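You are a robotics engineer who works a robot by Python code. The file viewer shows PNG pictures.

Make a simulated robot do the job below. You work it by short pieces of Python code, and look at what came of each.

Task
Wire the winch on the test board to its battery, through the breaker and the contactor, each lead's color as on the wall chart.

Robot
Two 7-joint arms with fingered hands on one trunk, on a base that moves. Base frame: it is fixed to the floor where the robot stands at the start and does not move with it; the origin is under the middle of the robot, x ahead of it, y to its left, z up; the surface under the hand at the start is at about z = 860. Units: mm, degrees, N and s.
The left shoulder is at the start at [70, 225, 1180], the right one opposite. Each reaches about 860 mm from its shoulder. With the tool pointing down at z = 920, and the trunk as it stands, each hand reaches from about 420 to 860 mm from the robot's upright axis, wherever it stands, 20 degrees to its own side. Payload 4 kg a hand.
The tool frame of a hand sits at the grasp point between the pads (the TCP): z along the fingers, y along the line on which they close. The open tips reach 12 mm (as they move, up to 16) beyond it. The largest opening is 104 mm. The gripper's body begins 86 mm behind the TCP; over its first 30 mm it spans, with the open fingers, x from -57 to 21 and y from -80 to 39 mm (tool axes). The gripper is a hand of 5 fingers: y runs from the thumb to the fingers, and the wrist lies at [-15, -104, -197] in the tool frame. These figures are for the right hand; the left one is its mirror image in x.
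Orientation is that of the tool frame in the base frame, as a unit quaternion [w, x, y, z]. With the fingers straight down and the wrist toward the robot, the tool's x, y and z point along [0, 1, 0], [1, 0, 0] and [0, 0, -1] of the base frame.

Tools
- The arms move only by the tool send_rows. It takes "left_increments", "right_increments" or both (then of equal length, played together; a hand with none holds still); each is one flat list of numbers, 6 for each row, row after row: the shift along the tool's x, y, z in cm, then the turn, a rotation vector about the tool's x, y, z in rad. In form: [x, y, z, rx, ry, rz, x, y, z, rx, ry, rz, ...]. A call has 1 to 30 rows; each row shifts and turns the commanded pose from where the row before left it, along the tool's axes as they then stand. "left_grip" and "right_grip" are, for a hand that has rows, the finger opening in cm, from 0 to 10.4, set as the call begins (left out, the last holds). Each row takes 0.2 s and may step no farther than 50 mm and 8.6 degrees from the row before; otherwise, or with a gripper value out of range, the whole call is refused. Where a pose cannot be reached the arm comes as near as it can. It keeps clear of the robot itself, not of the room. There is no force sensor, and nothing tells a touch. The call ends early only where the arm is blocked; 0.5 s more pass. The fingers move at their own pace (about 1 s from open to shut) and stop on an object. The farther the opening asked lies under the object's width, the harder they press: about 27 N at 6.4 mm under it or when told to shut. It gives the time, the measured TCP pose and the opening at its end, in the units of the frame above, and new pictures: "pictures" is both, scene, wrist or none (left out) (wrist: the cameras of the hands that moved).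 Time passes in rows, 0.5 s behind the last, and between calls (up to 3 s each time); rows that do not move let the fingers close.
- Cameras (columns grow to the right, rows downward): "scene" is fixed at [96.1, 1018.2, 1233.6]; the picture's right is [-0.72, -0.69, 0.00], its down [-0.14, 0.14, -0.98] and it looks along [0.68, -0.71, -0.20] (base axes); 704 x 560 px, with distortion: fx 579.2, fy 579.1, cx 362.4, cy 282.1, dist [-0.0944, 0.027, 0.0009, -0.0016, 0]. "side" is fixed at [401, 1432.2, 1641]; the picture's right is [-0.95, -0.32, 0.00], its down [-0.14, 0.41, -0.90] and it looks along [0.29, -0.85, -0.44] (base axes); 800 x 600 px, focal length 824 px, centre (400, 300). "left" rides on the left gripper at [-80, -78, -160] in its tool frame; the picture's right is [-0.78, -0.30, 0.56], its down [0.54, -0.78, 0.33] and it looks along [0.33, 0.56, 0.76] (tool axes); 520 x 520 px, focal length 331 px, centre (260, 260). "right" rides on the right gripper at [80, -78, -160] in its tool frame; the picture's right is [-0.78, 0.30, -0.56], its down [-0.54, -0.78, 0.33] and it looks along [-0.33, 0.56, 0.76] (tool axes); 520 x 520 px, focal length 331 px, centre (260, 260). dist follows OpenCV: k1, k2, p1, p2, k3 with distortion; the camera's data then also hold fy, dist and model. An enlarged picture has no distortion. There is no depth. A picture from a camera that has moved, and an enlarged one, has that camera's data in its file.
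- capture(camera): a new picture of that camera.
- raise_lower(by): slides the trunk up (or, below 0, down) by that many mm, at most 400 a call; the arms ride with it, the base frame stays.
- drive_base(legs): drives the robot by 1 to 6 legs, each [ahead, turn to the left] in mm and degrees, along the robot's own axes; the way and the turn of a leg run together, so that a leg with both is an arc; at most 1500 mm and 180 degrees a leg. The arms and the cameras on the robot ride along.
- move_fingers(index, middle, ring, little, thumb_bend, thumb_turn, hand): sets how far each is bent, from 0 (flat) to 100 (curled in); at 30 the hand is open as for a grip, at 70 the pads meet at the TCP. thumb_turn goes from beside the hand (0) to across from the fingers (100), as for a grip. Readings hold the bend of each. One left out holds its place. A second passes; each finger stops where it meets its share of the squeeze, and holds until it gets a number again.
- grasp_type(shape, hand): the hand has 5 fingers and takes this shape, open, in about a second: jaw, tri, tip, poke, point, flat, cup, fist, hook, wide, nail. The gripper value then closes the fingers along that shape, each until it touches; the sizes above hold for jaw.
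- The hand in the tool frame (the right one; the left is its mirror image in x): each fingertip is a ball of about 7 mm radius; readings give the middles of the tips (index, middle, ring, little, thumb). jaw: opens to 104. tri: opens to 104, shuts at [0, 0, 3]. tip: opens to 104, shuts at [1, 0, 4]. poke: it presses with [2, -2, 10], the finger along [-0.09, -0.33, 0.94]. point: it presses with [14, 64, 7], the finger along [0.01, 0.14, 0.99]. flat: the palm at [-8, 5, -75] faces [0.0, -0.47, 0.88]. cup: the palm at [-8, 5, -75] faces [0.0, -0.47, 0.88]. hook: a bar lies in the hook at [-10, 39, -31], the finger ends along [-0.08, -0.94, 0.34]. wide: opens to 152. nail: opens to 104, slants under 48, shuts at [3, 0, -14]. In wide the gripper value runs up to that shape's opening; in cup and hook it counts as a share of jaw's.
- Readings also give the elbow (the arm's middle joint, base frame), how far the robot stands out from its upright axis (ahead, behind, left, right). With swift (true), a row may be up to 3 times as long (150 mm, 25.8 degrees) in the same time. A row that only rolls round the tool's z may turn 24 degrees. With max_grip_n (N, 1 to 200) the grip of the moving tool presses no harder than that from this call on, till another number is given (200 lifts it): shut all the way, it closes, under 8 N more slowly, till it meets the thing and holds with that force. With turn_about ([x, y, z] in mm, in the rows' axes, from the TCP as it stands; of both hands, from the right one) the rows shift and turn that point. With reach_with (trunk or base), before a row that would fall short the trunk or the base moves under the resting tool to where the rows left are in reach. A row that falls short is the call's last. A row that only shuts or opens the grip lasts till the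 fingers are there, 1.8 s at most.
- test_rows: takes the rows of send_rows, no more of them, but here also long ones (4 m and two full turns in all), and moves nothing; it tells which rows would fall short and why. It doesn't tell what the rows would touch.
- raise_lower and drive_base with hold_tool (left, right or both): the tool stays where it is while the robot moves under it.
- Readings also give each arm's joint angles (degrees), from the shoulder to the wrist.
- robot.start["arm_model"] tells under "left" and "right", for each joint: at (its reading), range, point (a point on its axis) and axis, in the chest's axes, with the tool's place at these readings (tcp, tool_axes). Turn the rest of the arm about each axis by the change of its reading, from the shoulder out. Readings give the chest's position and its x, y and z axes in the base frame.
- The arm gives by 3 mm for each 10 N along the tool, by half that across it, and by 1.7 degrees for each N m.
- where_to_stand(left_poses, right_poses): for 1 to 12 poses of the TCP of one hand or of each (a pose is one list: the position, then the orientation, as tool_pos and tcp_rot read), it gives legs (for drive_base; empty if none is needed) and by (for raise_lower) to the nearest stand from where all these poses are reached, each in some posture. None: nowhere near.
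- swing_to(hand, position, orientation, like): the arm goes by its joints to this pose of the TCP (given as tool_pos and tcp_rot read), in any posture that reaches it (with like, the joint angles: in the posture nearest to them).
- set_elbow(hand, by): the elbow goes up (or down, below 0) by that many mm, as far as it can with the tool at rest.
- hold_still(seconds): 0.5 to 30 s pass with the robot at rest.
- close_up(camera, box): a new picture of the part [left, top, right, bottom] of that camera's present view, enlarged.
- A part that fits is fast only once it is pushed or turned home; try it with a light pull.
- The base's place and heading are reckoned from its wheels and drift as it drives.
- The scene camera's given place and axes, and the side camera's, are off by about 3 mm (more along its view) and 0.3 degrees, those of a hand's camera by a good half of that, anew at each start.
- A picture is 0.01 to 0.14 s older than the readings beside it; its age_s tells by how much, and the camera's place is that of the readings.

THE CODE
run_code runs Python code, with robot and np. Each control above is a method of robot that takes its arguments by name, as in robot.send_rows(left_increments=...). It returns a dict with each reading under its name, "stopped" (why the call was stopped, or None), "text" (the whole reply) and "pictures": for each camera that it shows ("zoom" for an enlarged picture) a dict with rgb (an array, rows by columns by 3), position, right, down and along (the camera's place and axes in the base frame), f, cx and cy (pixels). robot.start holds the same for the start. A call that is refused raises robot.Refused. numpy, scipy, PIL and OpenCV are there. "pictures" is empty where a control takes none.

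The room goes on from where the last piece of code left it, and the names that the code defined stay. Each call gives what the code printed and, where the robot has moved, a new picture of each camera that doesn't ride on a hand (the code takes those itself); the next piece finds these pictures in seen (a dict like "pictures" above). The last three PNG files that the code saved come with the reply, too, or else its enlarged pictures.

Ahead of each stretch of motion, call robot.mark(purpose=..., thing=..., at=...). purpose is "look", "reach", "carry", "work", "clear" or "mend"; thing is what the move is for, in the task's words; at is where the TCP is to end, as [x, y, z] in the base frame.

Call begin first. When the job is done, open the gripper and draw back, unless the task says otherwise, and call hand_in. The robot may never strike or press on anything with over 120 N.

Request:
begin()

```text
The code runs in /workdir/runs/start0.
t: 0.0
left_tool_pos: [420.6, 365.4, 1181.3]
left_tcp_rot: [0.001, 0.707, 0.708, 0.001]
left_opening: 103.7
left_shape: jaw
left_bend: [30.0, 30.0, 30.0, 30.0, 30.0, 97.0]
left_fingertips: [[-6.2, 58.3, 2.8], [10.5, 59.0, 3.9], [28.0, 60.1, -0.5], [43.1, 57.0, -19.9], [0.1, -59.3, 1.6]]
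left_joint angles: [64.0, 70.9, -14.8, 120.4, 81.5, -109.9, 35.9]
left_elbow: [177.4, 537.9, 1146.3]
right_tool_pos: [518.2, -47.5, 1158.6]
right_tcp_rot: [0.001, 0.708, 0.707, 0.0]
right_opening: 103.7
right_shape: jaw
right_bend: [30.0, 30.0, 30.0, 30.0, 30.0, 97.0]
right_fingertips: [[6.5, 57.8, 2.8], [-10.5, 59.5, 4.2], [-27.5, 58.1, -0.6], [-42.7, 57.0, -19.3], [0.1, -59.1, 2.2]]
right_joint angles: [100.6, 25.4, -70.1, 105.8, -111.2, 103.3, -106.3]
right_elbow: [370.3, -349.2, 1242.9]
trunk travel left (down, up): [-675.0, 265.0]
robot x, y, heading: [1.2, -1.3, 0.1]
stands out: [594.0, 270.0, 613.0, 419.0]
chest position: [-0.8, 0.7, 1179.1]
chest axes: [[1.0, 0.0, -0.0002], [0.0, 1.0, -0.0001], [0.0002, 0.0001, 1.0]]
at 0 s; pictures: scene, side
```

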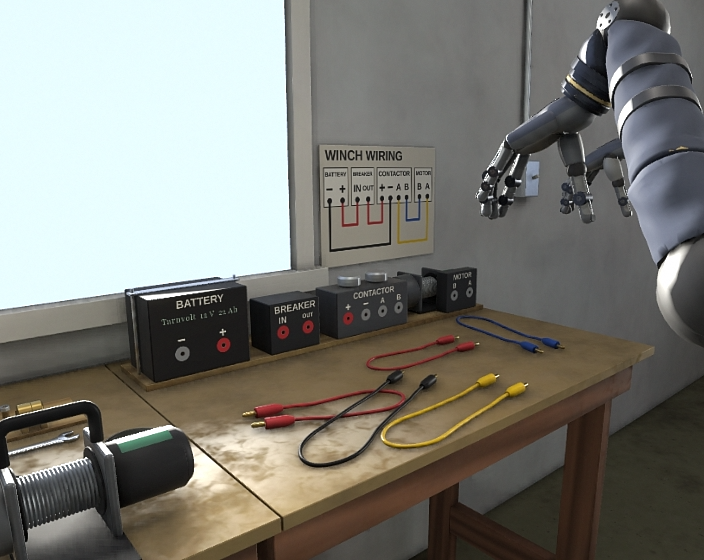

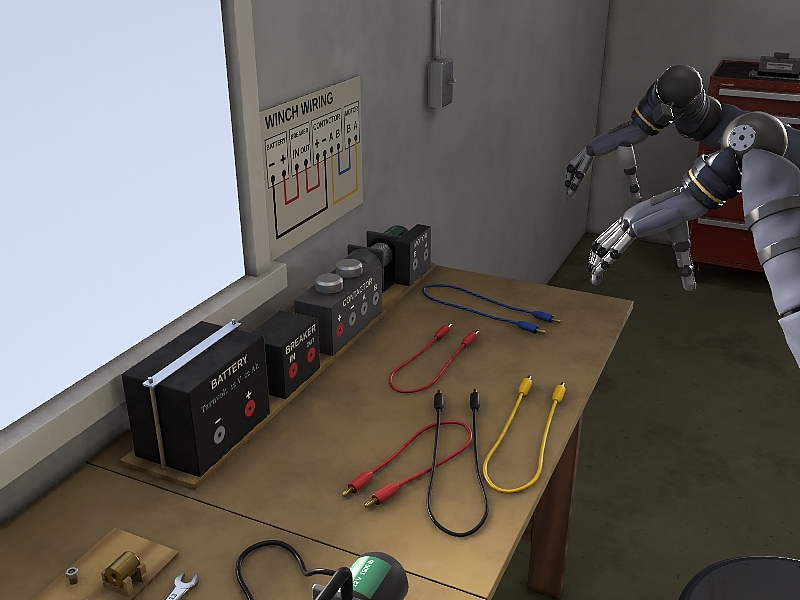

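```python
import numpy as np, cv2
from PIL import Image
print(robot.start.keys())
print(robot.start['arm_model'])
r=robot.close_up(camera='scene',box=[310,135,445,275]); print({k:v for k,v in r['pictures']['zoom'].items() if k!='rgb'}, r['pictures']['zoom']['rgb'].shape)
Image.fromarray(r['pictures']['zoom']['rgb']).save('chart.png')
r=robot.capture(camera='left');Image.fromarray(r['pictures']['left']['rgb']).save('l.png')
r=robot.capture(camera='right');Image.fromarray(r['pictures']['right']['rgb']).save('r.png')
```

```text
dict_keys(['stopped', 'text', 't', 'left_tool_pos', 'left_tcp_rot', 'left_opening', 'left_shape', 'left_bend', 'left_fingertips', 'left_joint angles', 'left_elbow', 'right_tool_pos', 'right_tcp_rot', 'right_opening', 'right_shape', 'right_bend', 'right_fingertips', 'right_joint angles', 'right_elbow', 'trunk travel left (down, up)', 'robot x, y, heading', 'stands out', 'chest position', 'chest axes', 'pictures', 'arm_model'])
{'left': {'at': [63.96, 70.89, -14.79, 120.43, 81.52, -109.95, 35.88], 'range': [[-66.0, 170.0], [-23.0, 147.0], [-147.0, 147.0], [2.0, 144.0], [-164.0, 164.0], [-115.0, 115.0], [-172.0, 172.0]], 'point': [[69.8, 154.8, 0.1], [69.8, 224.8, 0.1], [98.9, 318.4, -14.1], [179.7, 535.0, -32.0], [231.3, 495.8, 45.7], [316.4, 379.7, 199.7], [349.5, 379.7, 155.8]], 'axis': [[0.0, -1.0, -0.0001], [0.4388, -0.0001, 0.8986], [-0.2942, -0.9449, 0.1435], [0.7089, -0.3164, -0.6304], [-0.4038, 0.5508, -0.7305], [-0.4675, -0.8106, -0.3527], [-0.6014, -0.0007, 0.7989]], 'slides': [False, False, False, False, False, False, False], 'tcp': [420.8, 364.8, 2.4], 'tool_axes': [[-0.0009, 1.0, 0.0002], [1.0, 0.0009, -0.0005], [-0.0005, 0.0002, -1.0]]}, 'right': {'at': [100.6, 25.43, -70.1, 105.82, -111.22, 103.3, -106.31], 'range': [[-66.0, 170.0], [-23.0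, 147.0], [-147.0, 147.0], [2.0, 144.0], [-164.0, 164.0], [-115.0, 115.0], [-172.0, 172.0]], 'point': [[69.8, -155.2, 0.1], [69.8, -225.2, 0.0], [157.7, -267.7, 16.5], [369.4, -349.9, 63.1], [396.2, -260.9, 103.0], [413.0, -64.0, 176.4], [446.1, -64.0, 132.5]], 'axis': [[0.0, -1.0, -0.0001], [0.1841, 0.0001, -0.9829], [0.8877, -0.4294, 0.1662], [-0.3167, -0.3075, 0.8973], [0.0796, 0.934, 0.3482], [-0.7664, 0.2807, -0.5777], [0.602, 0.0, -0.7985]], 'slides': [False, False, False, False, False, False, False], 'tcp': [517.5, -49.0, -20.8], 'tool_axes': [[-0.0001, 1.0, 0.0], [1.0, 0.0001, 0.0002], [0.0002, 0.0, -1.0]]}}
{'position': array([  96.1, 1018.2, 1233.6]), 'right': array([-0.7203, -0.6936,  0.    ]), 'down': array([-0.1369,  0.1422, -0.9803]), 'along': array([ 0.68  , -0.7061, -0.1974]), 'f': 2306.6, 'cx': 290.5, 'cy': 591.4, 'age_s': 0.061} (563, 704, 3)
at 0 s; pictures: chart.png, l.png, r.png
```

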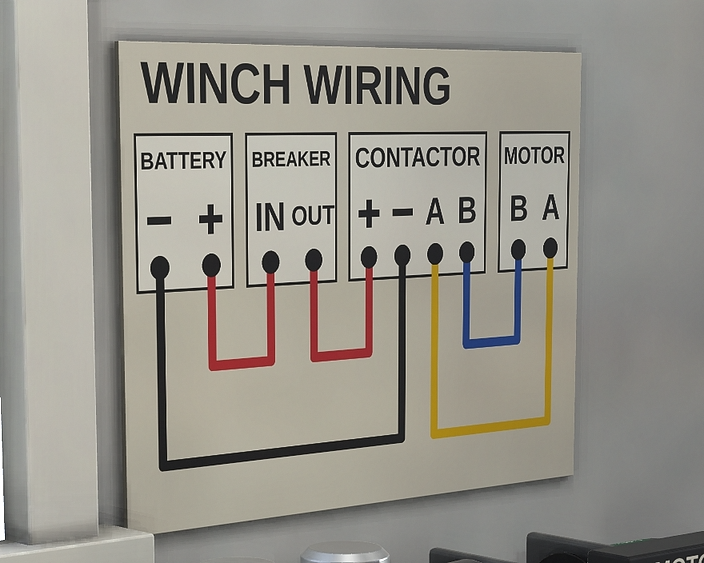

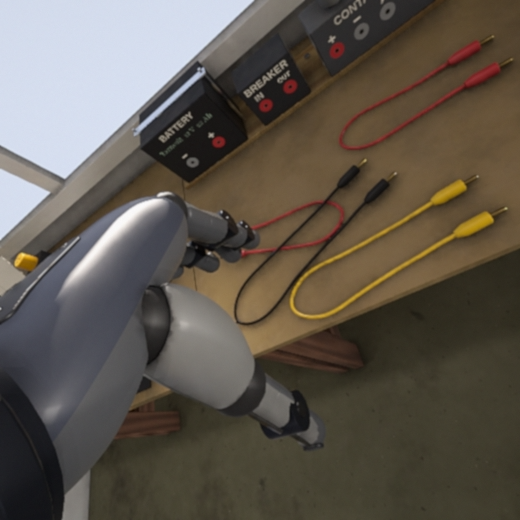

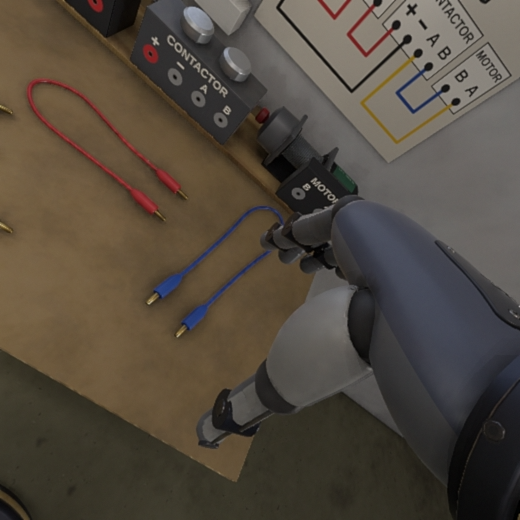

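```python
Z={}
def zoom(cam,box,name,save=True):
    r=robot.close_up(camera=cam,box=list(box)); p=r['pictures']['zoom']; Z[name]=p
    if save: Image.fromarray(p['rgb']).save(name+'.png')
    return p
def ray(p,u,v):
    if isinstance(p,str): p=Z[p]
    if 'dist' in p and p['dist'] is not None and np.any(np.array(p['dist'])!=0):
        K=np.array([[p['f'],0,p['cx']],[0,p.get('fy',p['f']),p['cy']],[0,0,1]])
        x,y=cv2.undistortPoints(np.array([[[u,v]]],float),K,np.array(p['dist'],float))[0,0]
    else:
        x=(u-p['cx'])/p['f'];y=(v-p['cy'])/p.get('fy',p['f'])
    d=np.array(p['along'])+x*np.array(p['right'])+y*np.array(p['down'])
    return np.array(p['position'],float),d/np.linalg.norm(d)
def tri(*obs):
    A=np.zeros((3,3));b=np.zeros(3);rs=[]
    for o in obs:
        c,d=ray(*o);M=np.eye(3)-np.outer(d,d);A+=M;b+=M@c;rs.append((c,M))
    X=np.linalg.solve(A,b)
    return X,[round(float(np.linalg.norm(M@(X-c))),1) for c,M in rs]
def onz(p,u,v,z):
    c,d=ray(p,u,v);return c+d*(z-c[2])/d[2]
def proj(p,X):
    if isinstance(p,str): p=Z[p]
    d=np.array(X,float)-p['position'];w=d@p['along']
    return np.array([p['cx']+p['f']*(d@p['right'])/w,p['cy']+p.get('fy',p['f'])*(d@p['down'])/w])
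np.set_printoptions(precision=1,suppress=True,linewidth=160)
zoom('scene',[160,270,330,390],'s1');zoom('scene',[325,245,495,365],'s2');zoom('side',[195,300,365,470],'d1')
print({k:v for k,v in robot.start['pictures']['scene'].items() if k!='rgb'})
```

```text
{'position': array([  96.1, 1018.2, 1233.6]), 'right': array([-0.7, -0.7,  0. ]), 'down': array([-0.1,  0.1, -1. ]), 'along': array([ 0.7, -0.7, -0.2]), 'f': 579.2, 'cx': 362.4, 'cy': 282.1, 'fy': 579.1, 'dist': array([-0.1,  0. ,  0. , -0. ,  0. ]), 'model': 'radial', 'age_s': 0.061}
at 0 s; pictures: s1.png, s2.png, d1.png
```

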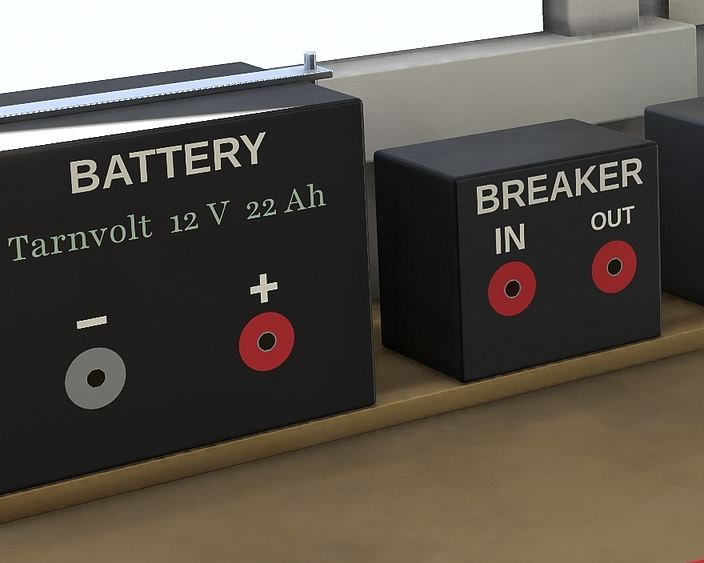

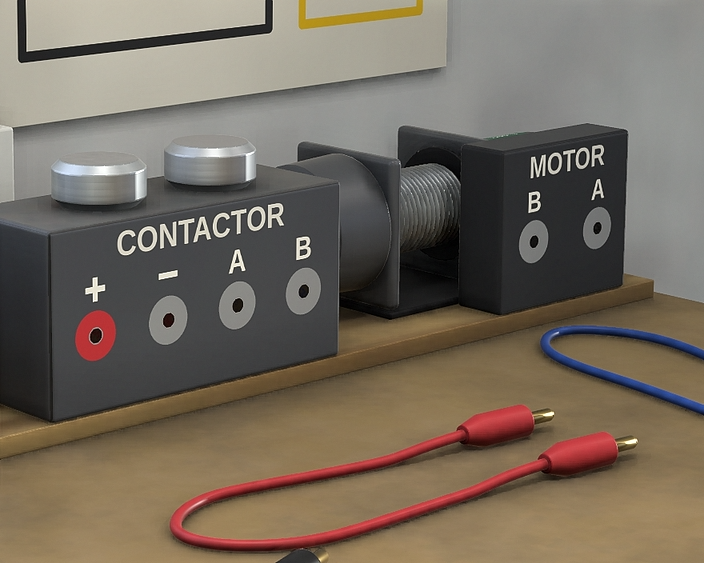

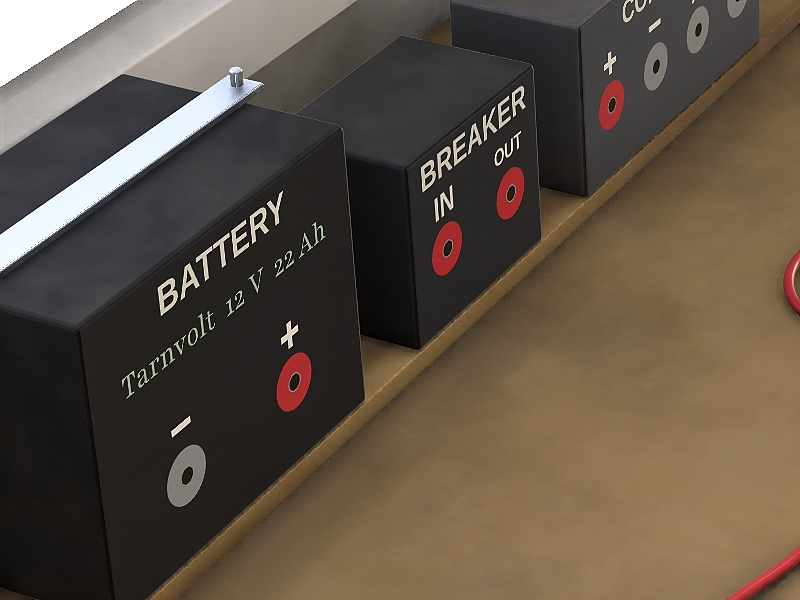

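```python
zoom('side',[315,210,455,350],'d2');zoom('left',[170,0,410,200],'l1');zoom('right',[120,20,350,250],'r1')
```

```text
at 0 s; pictures: d2.png, l1.png, r1.png
```

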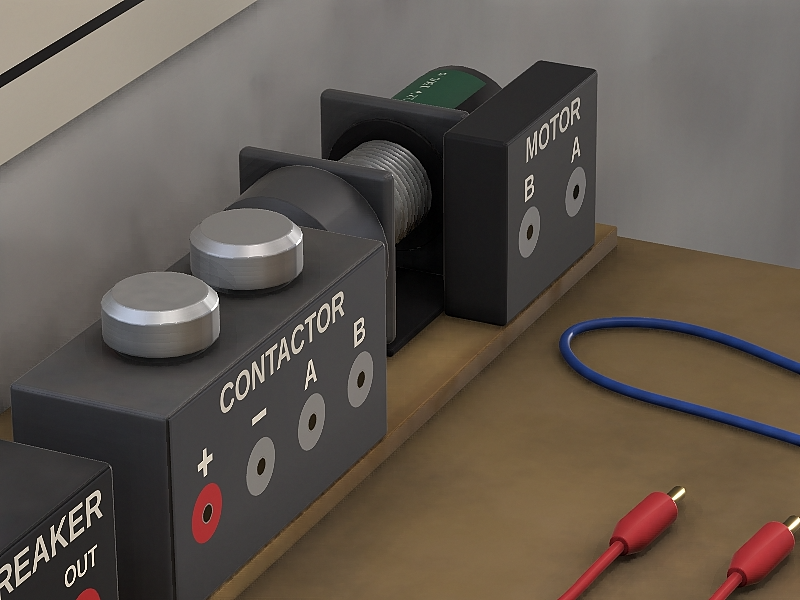

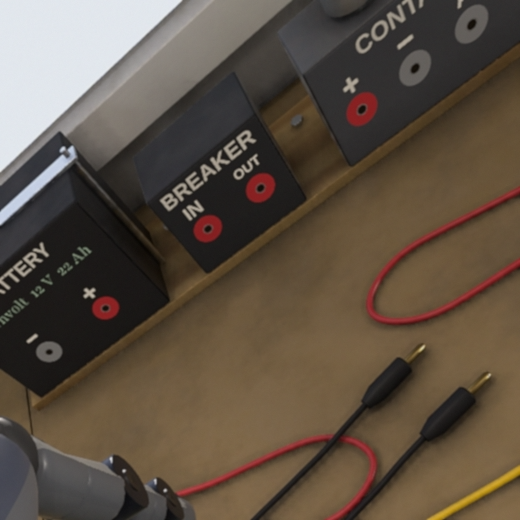

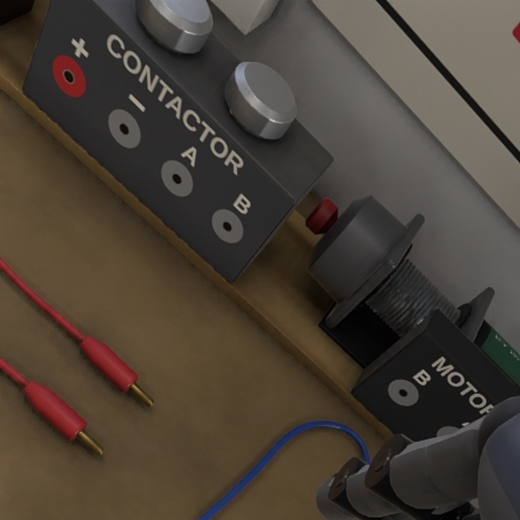

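```python
SO={'B-':[('s1',96,378),('d1',187,476),('l1',49,351.5)],
'B+':[('s1',267,341.5),('d1',294.5,382),('l1',105.5,308)],
'IN':[('s1',512.5,288),('d1',448,248.5),('l1',208,229)],
'OUT':[('s1',614.5,266.5),('d1',511,193),('l1',260.5,188)],
'C+':[('s2',96,335.5),('d2',207,513),('l1',362,109.5),('r1',69,76.5)],
'C-':[('s2',168.5,320),('d2',261,466.5),('l1',415,68),('r1',124,128.5)],
'CA':[('s2',237.5,305),('d2',312,422),('l1',471.5,24),('r1',177,178.5)],
'CB':[('s2',303.5,291),('d2',360.5,379),('r1',227.5,226.5)],
'MB':[('s2',534,241.5),('d2',530,232),('r1',403,392.5)],
'MA':[('s2',597.5,228),('d2',576,191.5)]}
S={}
for k,o in SO.items():
    X,e=tri(*o);S[k]=X;print(k,X,e)
zoom('scene',[230,350,400,480],'s3');zoom('scene',[370,345,540,455],'s4');zoom('side',[325,365,585,545],'d3')
```

```text
B- [990.6 542.4 914.8] [3.2, 2.8, 4.6]
B+ [981.7 463.1 914.9] [3.4, 3.1, 4.5]
IN [966.9 334.7 915.2] [3.7, 3.8, 4.4]
OUT [960.4 275.3 915.3] [4.0, 4.1, 4.7]
C+ [950.2 170.8 915.9] [4.6, 5.7, 3.4, 3.4]
C- [944.4 121.7 916.2] [4.8, 6.1, 3.7, 3.5]
CA [938.9  72.5 916.4] [4.9, 6.3, 3.8, 3.5]
CB [932.4  23.9 915.7] [4.6, 5.6, 4.8]
MB [ 909.4 -166.4  916.9] [5.2, 6.2, 5.3]
MA [ 891.9 -204.6  922. ] [3.5, 3.5]
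at 0 s; pictures: s3.png, s4.png, d3.png
```

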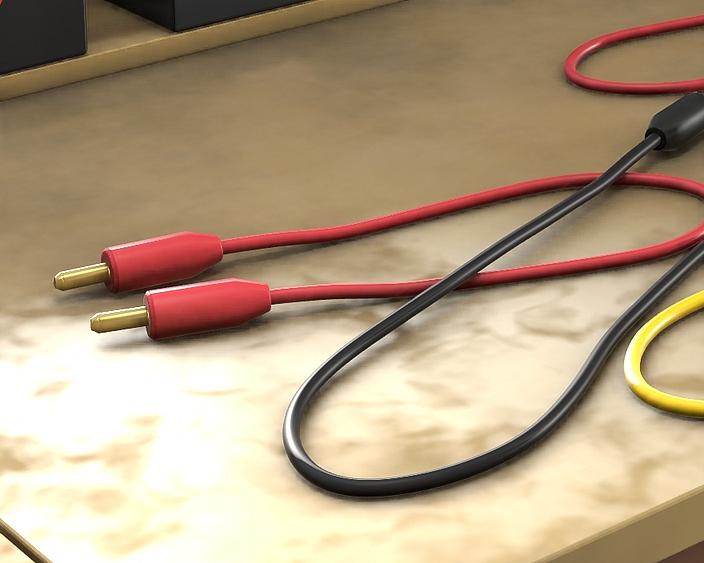

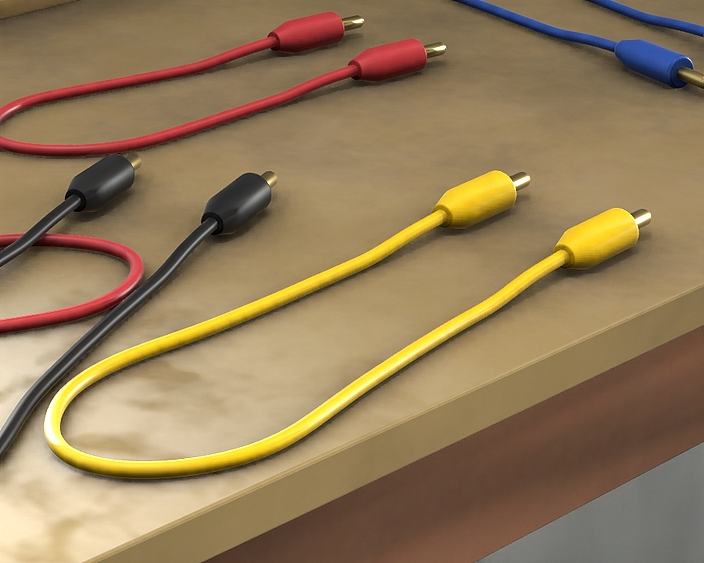

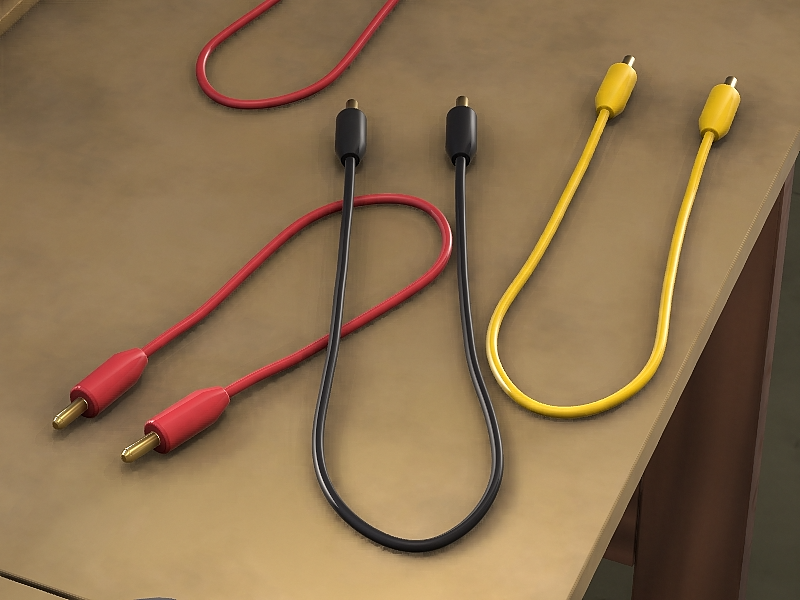

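```python
zoom('left',[320,130,520,330],'l2');zoom('right',[120,150,300,350],'r2');zoom('side',[410,270,580,400],'d4')
```

```text
at 0 s; pictures: l2.png, r2.png, d4.png
```

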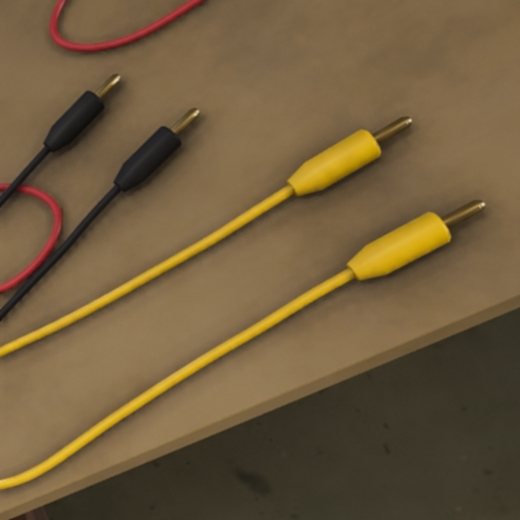

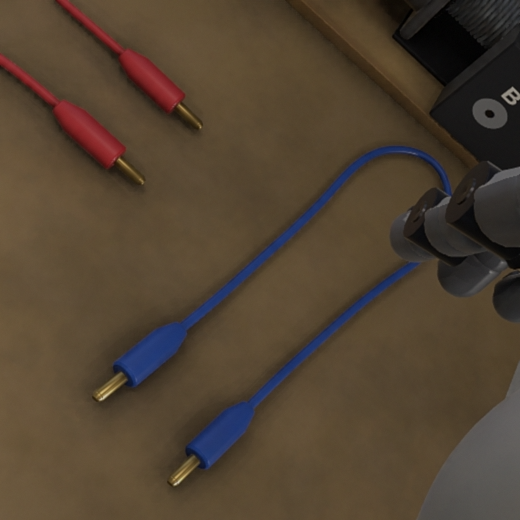

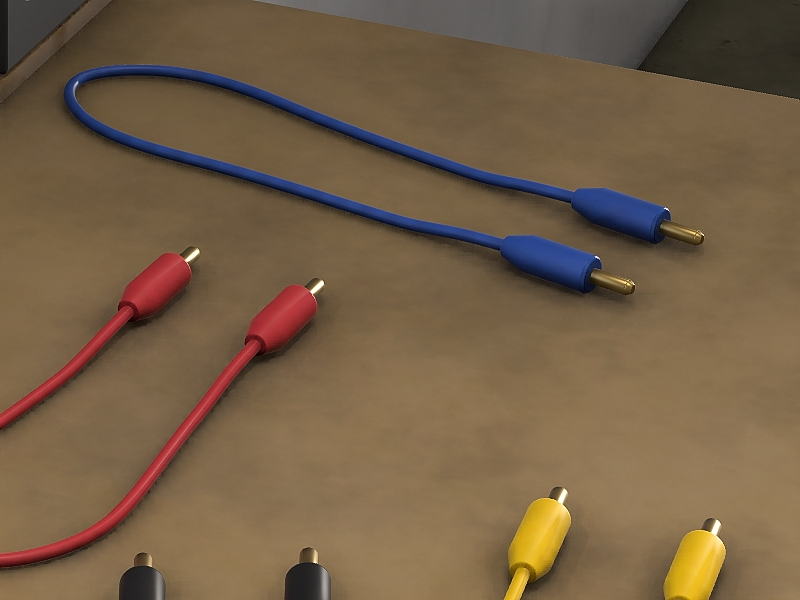

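```python
zoom('scene',[440,295,580,385],'s5');zoom('left',[420,0,520,110],'l3');zoom('scene',[460,130,660,250],'s6')
```

```text
at 0 s; pictures: s5.png, l3.png, s6.png
```

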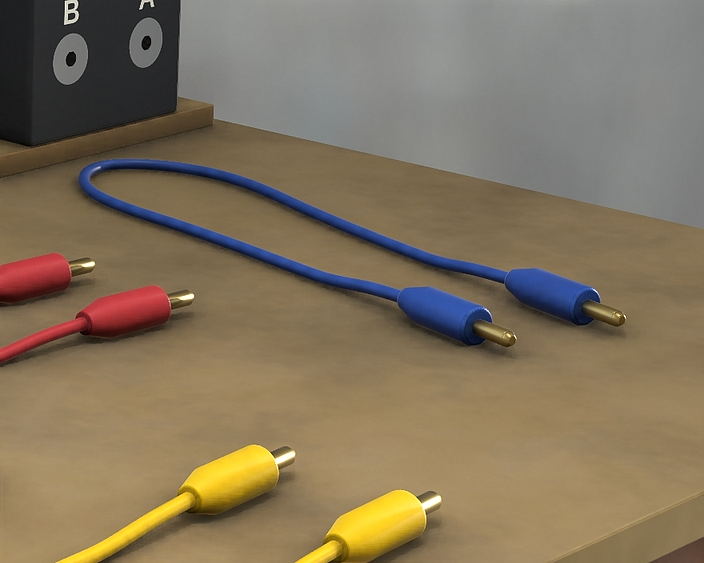

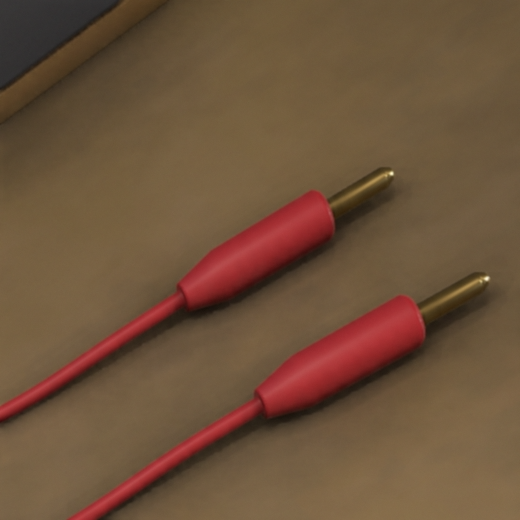

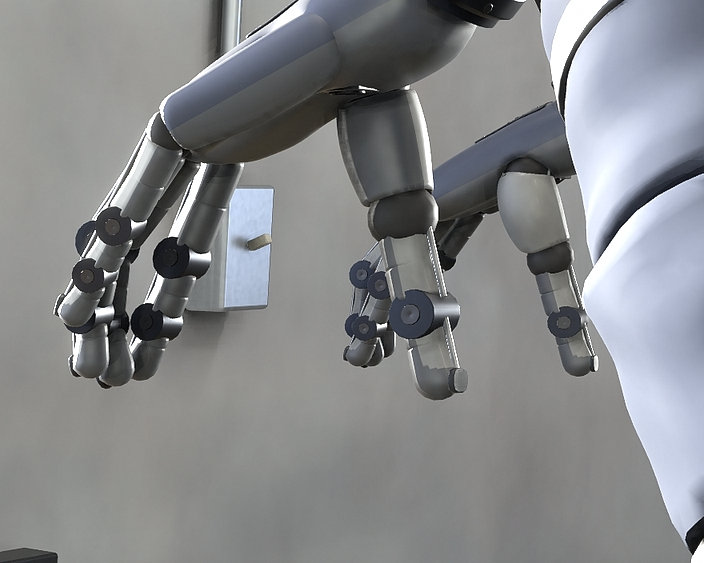

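```python
from scipy.optimize import least_squares
from scipy.spatial.transform import Rotation as Rot
PO={'R1a_t':[('s2',461,435),('d2',617,546),('l3',183,297),('r2',123,55),('d4',128,310)],
'R1a_p':[('s2',554,414),('d2',682,489),('l3',394,173),('r2',201,127),('d4',196,250)],
'R1b_t':[('s2',543,463),('l3',260,404),('r2',57,104),('d4',254,345)],
'R1b_p':[('s2',637,440),('l3',490,277),('r2',143,182),('d4',320,282)],
'Ba_t':[('r2',185,326),('d4',502,245),('s5',399,295)],'Ba_p':[('r2',96,399),('d4',634,289),('s5',515,340)],
'Bb_t':[('r2',251,404),('d4',573,197),('s5',507,277)],'Bb_p':[('r2',170,484),('d4',703,239),('s5',625,320)],
'Ya_t':[('l2',292,188),('s4',441,215),('d3',605,112)],'Ya_p':[('l2',411,120),('s4',528,178),('d3',631,58)],
'Yb_t':[('l2',352,271),('s4',562,256),('d3',709,135)],'Yb_p':[('l2',485,204),('s4',650,214),('d3',732,78)],
'Ka_t':[('l2',48,148),('s4',75,201),('d3',350,161)],'Ka_p':[('l2',119,76),('s4',139,157),('d3',352,101)],
'Kb_t':[('l2',118,186),('s4',211,224),('d3',461,161)],'Kb_p':[('l2',197,110),('s4',274,175),('d3',462,98)],
'R2a_t':[('s3',222,247),('d3',145,352)],'R2a_p':[('s3',54,283),('d3',55,425)],
'R2b_t':[('s3',270,296),('d3',227,392)],'R2b_p':[('s3',91,325),('d3',124,458)]}
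ALL={**SO,**PO}; names=list(ALL)
camk={'s':0,'d':1,'l':2,'r':3}
def corr(p,c):
    q=dict(p);R=Rot.from_rotvec(np.radians(c[3:])).as_matrix()
    q['position']=p['position']+c[:3]
    for k in('right','down','along'):q[k]=R@p[k]
    return q
X0=np.array([tri(*ALL[n])[0] for n in names])
def res(x):
    C=x[:24].reshape(4,6);P=x[24:].reshape(-1,3);r=[]
    for i,n in enumerate(names):
        for im,u,v in ALL[n]:
            p=corr(Z[im],C[camk[im[0]]]);dist=np.linalg.norm(P[i]-p['position'])
            r+=list((proj(p,P[i])-[u,v])*dist/p['f']/(0.3 if n in SO else 0.7))
    for k in range(4):
        s=1 if k<2 else .6
        r+=list(C[k,:3]/(2.5*s))+list(C[k,3:]/(0.25*s))
    r+=list((P[:10,2]-P[:10,2].mean())/0.2)+list((P[10:,2]-P[10:,2].mean())/0.7)
    return np.array(r)
sol=least_squares(res,np.r_[np.zeros(24),X0.ravel()])
CC=sol.x[:24].reshape(4,6);P={n:sol.x[24:].reshape(-1,3)[i] for i,n in enumerate(names)}
with np.printoptions(precision=2):print(CC, np.sqrt(np.mean(sol.fun**2)))
for n in SO:print(n,P[n])
for n in ['R1a','R1b','Ba','Bb','Ya','Yb','Ka','Kb','R2a','R2b']:
    d=P[n+'_p']-P[n+'_t'];print(n,P[n+'_t'],P[n+'_p'],round(np.linalg.norm(d),1),round(np.degrees(np.arctan2(d[1],d[0])),1))
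A=np.array([P[n] for n in SO]);c=np.polyfit(A[:,1],A[:,0],1);print(c,np.degrees(np.arctan(c[0])),A[:,0]-np.polyval(c,A[:,1]), np.linalg.norm(np.diff(A,axis=0),axis=1))
```

```text
[[-3.93  1.95  4.78  0.11 -0.2   0.01]
 [ 2.27 -2.35 -1.19 -0.12 -0.04  0.37]
 [ 1.75  1.55 -2.   -0.03 -0.04 -0.06]
 [-1.15 -1.41  0.71 -0.04 -0.02  0.02]] 0.5381092916732704
B- [995.8 542.5 916.3]
B+ [987.1 462.9 916.2]
IN [972.7 334.  916.3]
OUT [966.5 274.3 916.3]
C+ [955.2 170.  916.2]
C- [949.8 120.6 916.3]
CA [944.5  70.9 916.3]
CB [939.2  20.9 916.2]
MB [ 917.9 -172.5  916.3]
MA [ 911.5 -232.2  916.3]
R1a [800.1  57.1 869.6] [787.2  -5.4 870. ] 63.9 -101.7
R1b [741.1  69.1 870.1] [728.3   5.8 870.3] 64.6 -101.4
Ba [662.7 -55.2 870. ] [599.5 -32.5 870. ] 67.2 160.3
Bb [ 641.6 -110.8  870.3] [578.6 -88.4 870.1] 66.9 160.5
Ya [600.  207.7 870. ] [597.  144.  869.9] 63.8 -92.7
Yb [540.6 211.7 869.8] [536.9 147.7 870.1] 64.1 -93.4
Ka [721.7 303.2 870.5] [737.7 242.  869.9] 63.3 -75.3
Kb [665.1 281.2 869.7] [679.4 219.2 870.1] 63.7 -76.9
R2a [768.2 498.2 870.4] [788.7 561.1 869.9] 66.2 72.0
R2b [720.5 514.  870.5] [749.7 572.4 869.9] 65.3 63.5
[  0.1 936.7] 6.201519045715914 [ 0.2  0.  -0.3 -0.1  0.  -0.   0.1  0.2 -0.1 -0. ] [ 80.  129.7  60.  104.9  49.8  49.9  50.3 194.5  60.1]
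at 0 s; pictures: none, as the robot has not moved
```

```python
def fix(name):
    return corr(Z[name],CC[camk[name[0]]])
zoom('side',[440,380,800,600],'d5');zoom('scene',[400,330,704,560],'s7')
r=robot.capture(camera='side');Z['d0']=r['pictures']['side'];r=robot.capture(camera='scene');Z['s0']=r['pictures']['scene']
Z['l0']=robot.capture(camera='left')['pictures']['left'];Z['r0']=robot.capture(camera='right')['pictures']['right']
print('corner',onz(fix('d0'),633,301,860),onz(fix('s0'),654,347,860),onz(fix('r0'),236,481,860))
print('edge',onz(fix('d0'),490,598,860),onz(fix('s0'),281,516,860))
print('bat top',tri((fix('s1'),361,99),(fix('d1'),342,127)),'con top',tri((fix('s2'),338,182),(fix('d2'),385,241)),'mot top',tri((fix('s2'),627,130),(fix('d2'),596,70)))
print('brk top',tri((fix('s1'),657,142),(fix('d1'),533,65)), 'bolt',tri((fix('s1'),310,53),(fix('d1'),236,70)))
print('board',tri((fix('s2'),653,280),(fix('d2'),616,227)))
p=zoom('scene',[244,400,294,440],'s8');print(p['f'],np.linalg.norm(P['R2b_t']-p['position']))
for n in ['s1','s2']:print(Z[n]['f'])
```

```text
corner [ 448.2 -258.1  860. ] [ 448.7 -255.   860. ] [ 447.3 -254.9  860. ]
edge [545.1 672.2 860. ] [553.2 673.6 860. ]
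bat top (array([ 982.3,  410.1, 1020.3]), [0.1, 0.1]) con top (array([936.5,  -5.7, 976. ]), [0.8, 0.8]) mot top (array([ 909.5, -258.9,  975.8]), [0.0, 0.0])
brk top (array([963.7, 247. , 976. ]), [0.2, 0.2]) bolt (array([1042.6,  396.4, 1032.3]), [0.0, 0.0])
board (array([ 905.8, -290.2,  873.1]), [0.0, 0.0])
7965.5 880.8855389794458
2362.8
2383.2
at 0 s; pictures: d5.png, s7.png, s8.png
```

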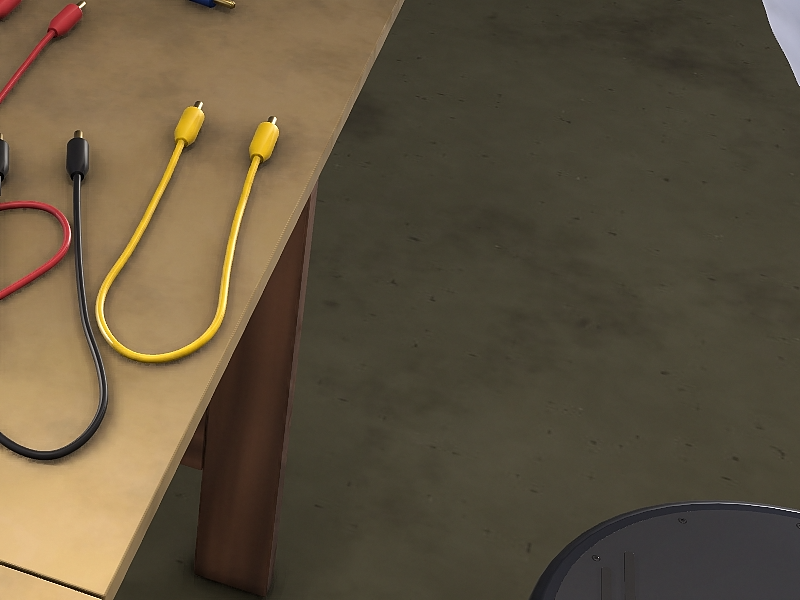

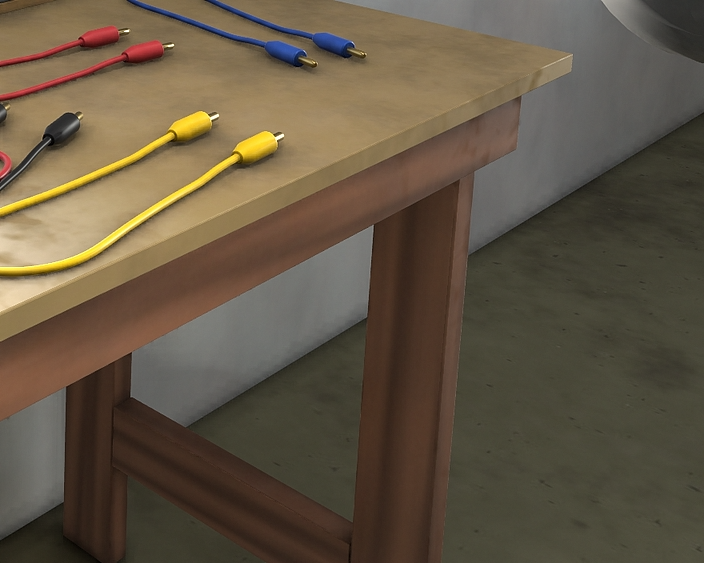

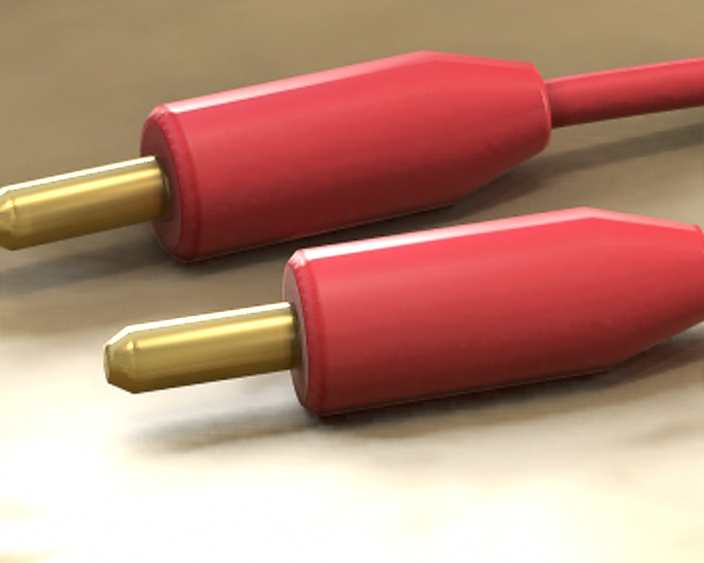

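```python
print('leg',onz(fix('d5'),268,597,0),onz(fix('d5'),195,572,0))
for z in (200,250,300): print(z,[onz(fix('d5'),u,v,z)[:2] for u,v in [(530,598),(560,550),(620,515),(700,502),(795,508)]])
AM=robot.start['arm_model']
def rotm(a,t):
    a=np.array(a,float);a/=np.linalg.norm(a);K=np.array([[0,-a[2],a[1]],[a[2],0,-a[0]],[-a[1],a[0],0]])
    return np.eye(3)+np.sin(t)*K+(1-np.cos(t))*K@K
def fk(h,q):
    m=AM[h];R=np.eye(3);t=np.zeros(3);pts=[];axs=[]
    for i in range(7):
        p=np.array(m['point'][i]);a=np.array(m['axis'][i])
        pts.append(R@p+t);axs.append(R@a)
        Ri=rotm(a,np.radians(q[i]-m['at'][i]));t=R@(p-Ri@p)+t;R=R@Ri
    return R@np.array(m['tcp'])+t,R@np.array(m['tool_axes']).T,np.array(pts),np.array(axs)
def jac(h,q):
    p,R,pts,axs=fk(h,q)
    return p,R,np.vstack([np.cross(axs,p-pts).T,axs.T*200]),pts
def ik(h,pt,Rt,q0,it=60,center=0.0):
    rg=np.array(AM[h]['range']);q=np.array(q0,float);mid=rg.mean(1);half=(rg[:,1]-rg[:,0])/2
    for k in range(it):
        p,R,J,pts=jac(h,q)
        e=np.r_[pt-p,200*Rot.from_matrix(Rt@R.T).as_rotvec()]
        n=np.linalg.norm(e)
        if n<0.05 and (center==0 or k>it*0.7):break
        if n>80:e*=80/n
        Jp=J.T@np.linalg.inv(J@J.T+100*np.eye(6));dq=Jp@e
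        if center and k<it*0.7:
            u=(q-mid)/half;g=-center*u**5
            nv=np.linalg.svd(J)[2][-1];dq+=nv*(nv@g)
        q=np.clip(q+np.degrees(dq),rg[:,0]+1,rg[:,1]-1)
    p,R,J,pts=jac(h,q);e=np.r_[pt-p,200*Rot.from_matrix(Rt@R.T).as_rotvec()]
    return q,np.linalg.norm(e),pts[3]
def grasp_R(h,yaw,al,roll=0):
    # pin direction at yaw (deg); index side leads; al: fingers lean toward the pin; roll about pin axis
    d=np.array([np.cos(np.radians(yaw)),np.sin(np.radians(yaw)),0]);up=np.array([0,0,1.]);a=np.radians(al)
    z=-up*np.cos(a)+d*np.sin(a);f=d*np.cos(a)+up*np.sin(a)
    x=f if h=='right' else -f
    R=np.column_stack([x,np.cross(z,x),z])
    return rotm(d,np.radians(roll))@R
for h in AM:
    p,R,pts,axs=fk(h,AM[h]['at']);print(h,np.linalg.norm(pts[3]-pts[1]),np.linalg.norm(pts[5]-pts[3]),R.T@(pts[5]-p))
    for q4 in (2,20,40,60):
        q=list(AM[h]['at']);q[3]=q4;pts=fk(h,q)[2];print(q4,np.linalg.norm(pts[5]-pts[1]))
for h,ks in (('left',['B-','B+','IN','OUT','C+','C-','CA']),('right',['CA','CB','MB','MA'])):
    poses=[]
    for k in ks:
        R=grasp_R(h,-6.2,20);q=Rot.from_matrix(R).as_quat()
        poses.append([list(P[k]-18*np.array([.994,-.108,0])),[q[3],*q[:3]]])
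    try:
        r=robot.where_to_stand(**{h+'_poses':[[float(v) for v in a+b] for a,b in poses]});print(h,r['text'])
    except Exception as e:print(e)
```

```text
leg [ 526.5 -221.1    0. ] [ 615.3 -232.2    0. ]
200 [array([ 255.4, -106.3]), array([ 227.7, -186.9]), array([ 167. , -262.4]), array([  83.7, -312.1]), array([ -14.4, -336. ])]
250 [array([260.6, -53. ]), array([ 233.8, -130.7]), array([ 175.2, -203.7]), array([  94.8, -251.6]), array([   0.1, -274.7])]
300 [array([265.7,   0.4]), array([239.9, -74.6]), array([ 183.4, -144.9]), array([ 105.9, -191.1]), array([  14.6, -213.4])]
left 330.654593193562 310.62818610036015 [  15.  -104.5 -197.2]
2 640.6350481071896
20 637.2610311553655
40 615.1438133014396
60 574.3575156606727
right 330.59319412232304 310.60692200915287 [ -15.  -104.5 -197.2]
2 640.5477412709437
20 637.190547818584
40 615.0939656870355
60 574.329730856626
left legs: [[0.0, 11.3], [382.4, 0.0], [0.0, -11.3]]
by: 0.0
right legs: [[0.0, 21.8], [403.9, 0.0], [0.0, -21.8]]
by: 0.0
at 0 s; pictures: scene, side
```

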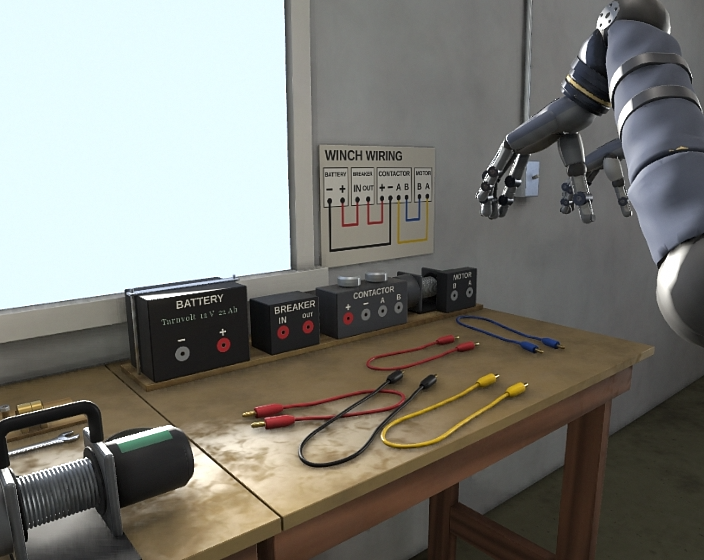

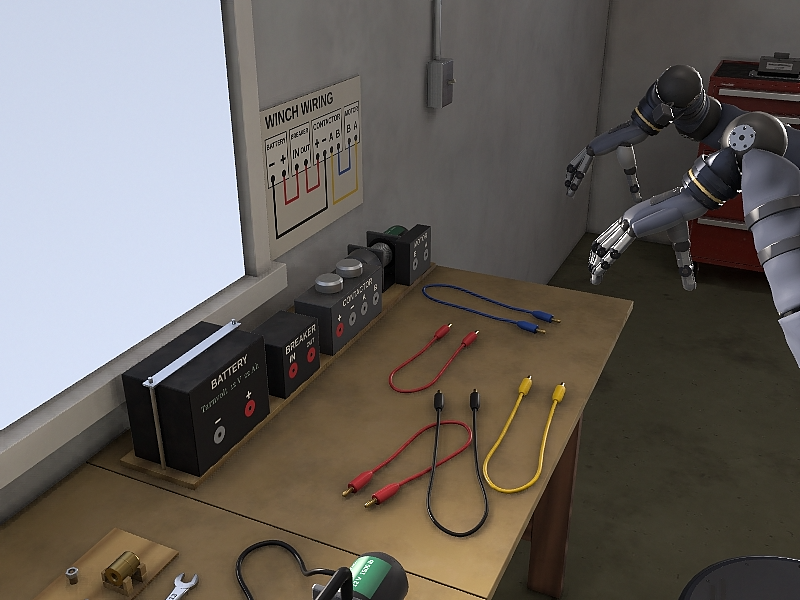

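```python
from scipy.spatial.transform import Slerp
YAW=-6.2;N=np.array([np.cos(np.radians(YAW)),np.sin(np.radians(YAW)),0]);LAT=np.array([-N[1],N[0],0]);UP=np.array([0,0,1.])
PL={}
for n in ['R1a','R1b','Ba','Bb','Ya','Yb','Ka','Kb','R2a','R2b']:
    d=P[n+'_p']-P[n+'_t'];d[2]=0;d/=np.linalg.norm(d);m=(P[n+'_p']+P[n+'_t'])/2
    PL[n]=(m-6*d,np.degrees(np.arctan2(d[1],d[0])))
def tochest(p,R,st):
    Rz=rotm([0,0,1],np.radians(-st[2]));return Rz@(p-np.array([st[0],st[1],1179+st[3]])),Rz@R
def simpath(h,q,keys,st,n=12,verbose=False):
    # keys: (pos,yaw,al,roll)
    rg=np.array(AM[h]['range']);out=[]
    for a,b in zip(keys[:-1],keys[1:]):
        worst=0;mm=999
        for s in np.linspace(0,1,n+1)[1:]:
            p=a[0]*(1-s)+b[0]*s;v=[a[i]*(1-s)+b[i]*s for i in(1,2,3)]
            pc,Rc=tochest(p,grasp_R(h,*v),st);q,e,el=ik(h,pc,Rc,q,it=20,center=0.15)
            worst=max(worst,e);mm=min(mm,np.min(np.minimum(q-rg[:,0],rg[:,1]-q)))
        out.append((round(worst),round(mm),np.round(q).astype(int).tolist(),np.round(el+[st[0],st[1],1179+st[3]]).astype(int).tolist()))
    return q,out
def check(h,pl,so,st,al=20,roll=0,yaw=None):
    q=np.array(AM[h]['at']);p0=np.array(AM[h]['tcp'])+[st[0],st[1],1179+st[3]]
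    y0=90 if h=='right' else -90
    g,y=PL[pl];y=y if yaw is None else yaw
    keys=[(p0,y0,0,0),(g,y,al,0),(P[so]-18*N,YAW,al,roll)]
    q,o=simpath(h,q,keys,st);print(h,pl,so,st);[print('   ',x) for x in o]
st=(300,0,0,60)
check('right','Ba','CB',st);check('right','Bb','MB',st)
check('left','R1a','OUT',st);check('left','R1b','C+',st)
check('left','Ya','CA',st);check('right','Yb','MA',st);check('right','Yb','MA',st,yaw=267)
check('left','Kb','C-',st);check('left','Ka','B-',st)
check('left','R2a','B+',st);check('right','R2a','B+',st);check('right','R2b','IN',st)
```

```text
right Ba CB (300, 0, 0, 60)
    (30, 1, [75, 46, -110, 118, -94, 30, -171], [604, -448, 1170])
    (0, 4, [82, -19, -112, 38, -111, 99, -18], [672, -101, 1188])
right Bb MB (300, 0, 0, 60)
    (70, 1, [66, 58, -101, 122, -91, 36, -171], [544, -494, 1158])
    (0, 1, [90, 16, -117, 82, -113, 95, -7], [692, -300, 1233])
left R1a OUT (300, 0, 0, 60)
    (0, 10, [46, 38, -72, 110, 31, -56, 69], [572, 411, 1055])
    (0, 11, [43, 21, -37, 82, -2, -104, 111], [595, 331, 1021])
left R1b C+ (300, 0, 0, 60)
    (0, 5, [40, 43, -72, 122, 24, -60, 74], [540, 435, 1048])
    (0, 8, [38, -1, -26, 80, -27, -106, 104], [586, 212, 990])
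left Ya CA (300, 0, 0, 60)
    (88, 1, [14, 78, -68, 143, -2, -49, 96], [398, 543, 1155])
    (9, 1, [38, -16, -25, 71, -39, -106, 107], [579, 128, 1002])
right Yb MA (300, 0, 0, 60)
    (71, 1, [62, -22, -99, 55, -75, 98, 97], [633, -83, 1099])
    (37, 1, [93, 25, -120, 88, -115, 92, -8], [677, -347, 1245])
right Yb MA (300, 0, 0, 60)
    (515, 1, [53, -22, -97, 17, -91, 110, -171], [606, -83, 1057])
    (279, 1, [88, 27, -113, 88, -120, 97, -11], [672, -358, 1221])
left Kb C- (300, 0, 0, 60)
    (2, 1, [18, 82, -62, 136, 6, -47, 105], [398, 549, 1181])
    (0, 8, [37, -10, -23, 76, -37, -105, 103], [578, 158, 991])
left Ka B- (300, 0, 0, 60)
    (0, 8, [20, 78, -56, 127, 20, -44, 94], [410, 544, 1162])
    (0, 20, [51, 42, -37, 58, 17, -73, 96], [575, 438, 1092])
left R2a B+ (300, 0, 0, 60)
    (34, 1, [48, 49, -53, 69, 43, -114, 171], [547, 464, 1095])
    (17, 1, [49, 42, -44, 70, 17, -83, 107], [573, 435, 1084])
right R2a B+ (300, 0, 0, 60)
    (539, 1, [65, -22, -112, 24, -137, 77, -57], [638, -84, 1107])
    (633, 1, [71, -13, -109, 36, -124, 97, -31], [667, -131, 1128])
right R2b IN (300, 0, 0, 60)
    (575, 1, [63, -22, -113, 28, -137, 89, -46], [634, -84, 1098])
    (573, 1, [81, -18, -106, 28, -115, 107, -10], [673, -105, 1186])
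at 0 s; pictures: none, as the robot has not moved
```

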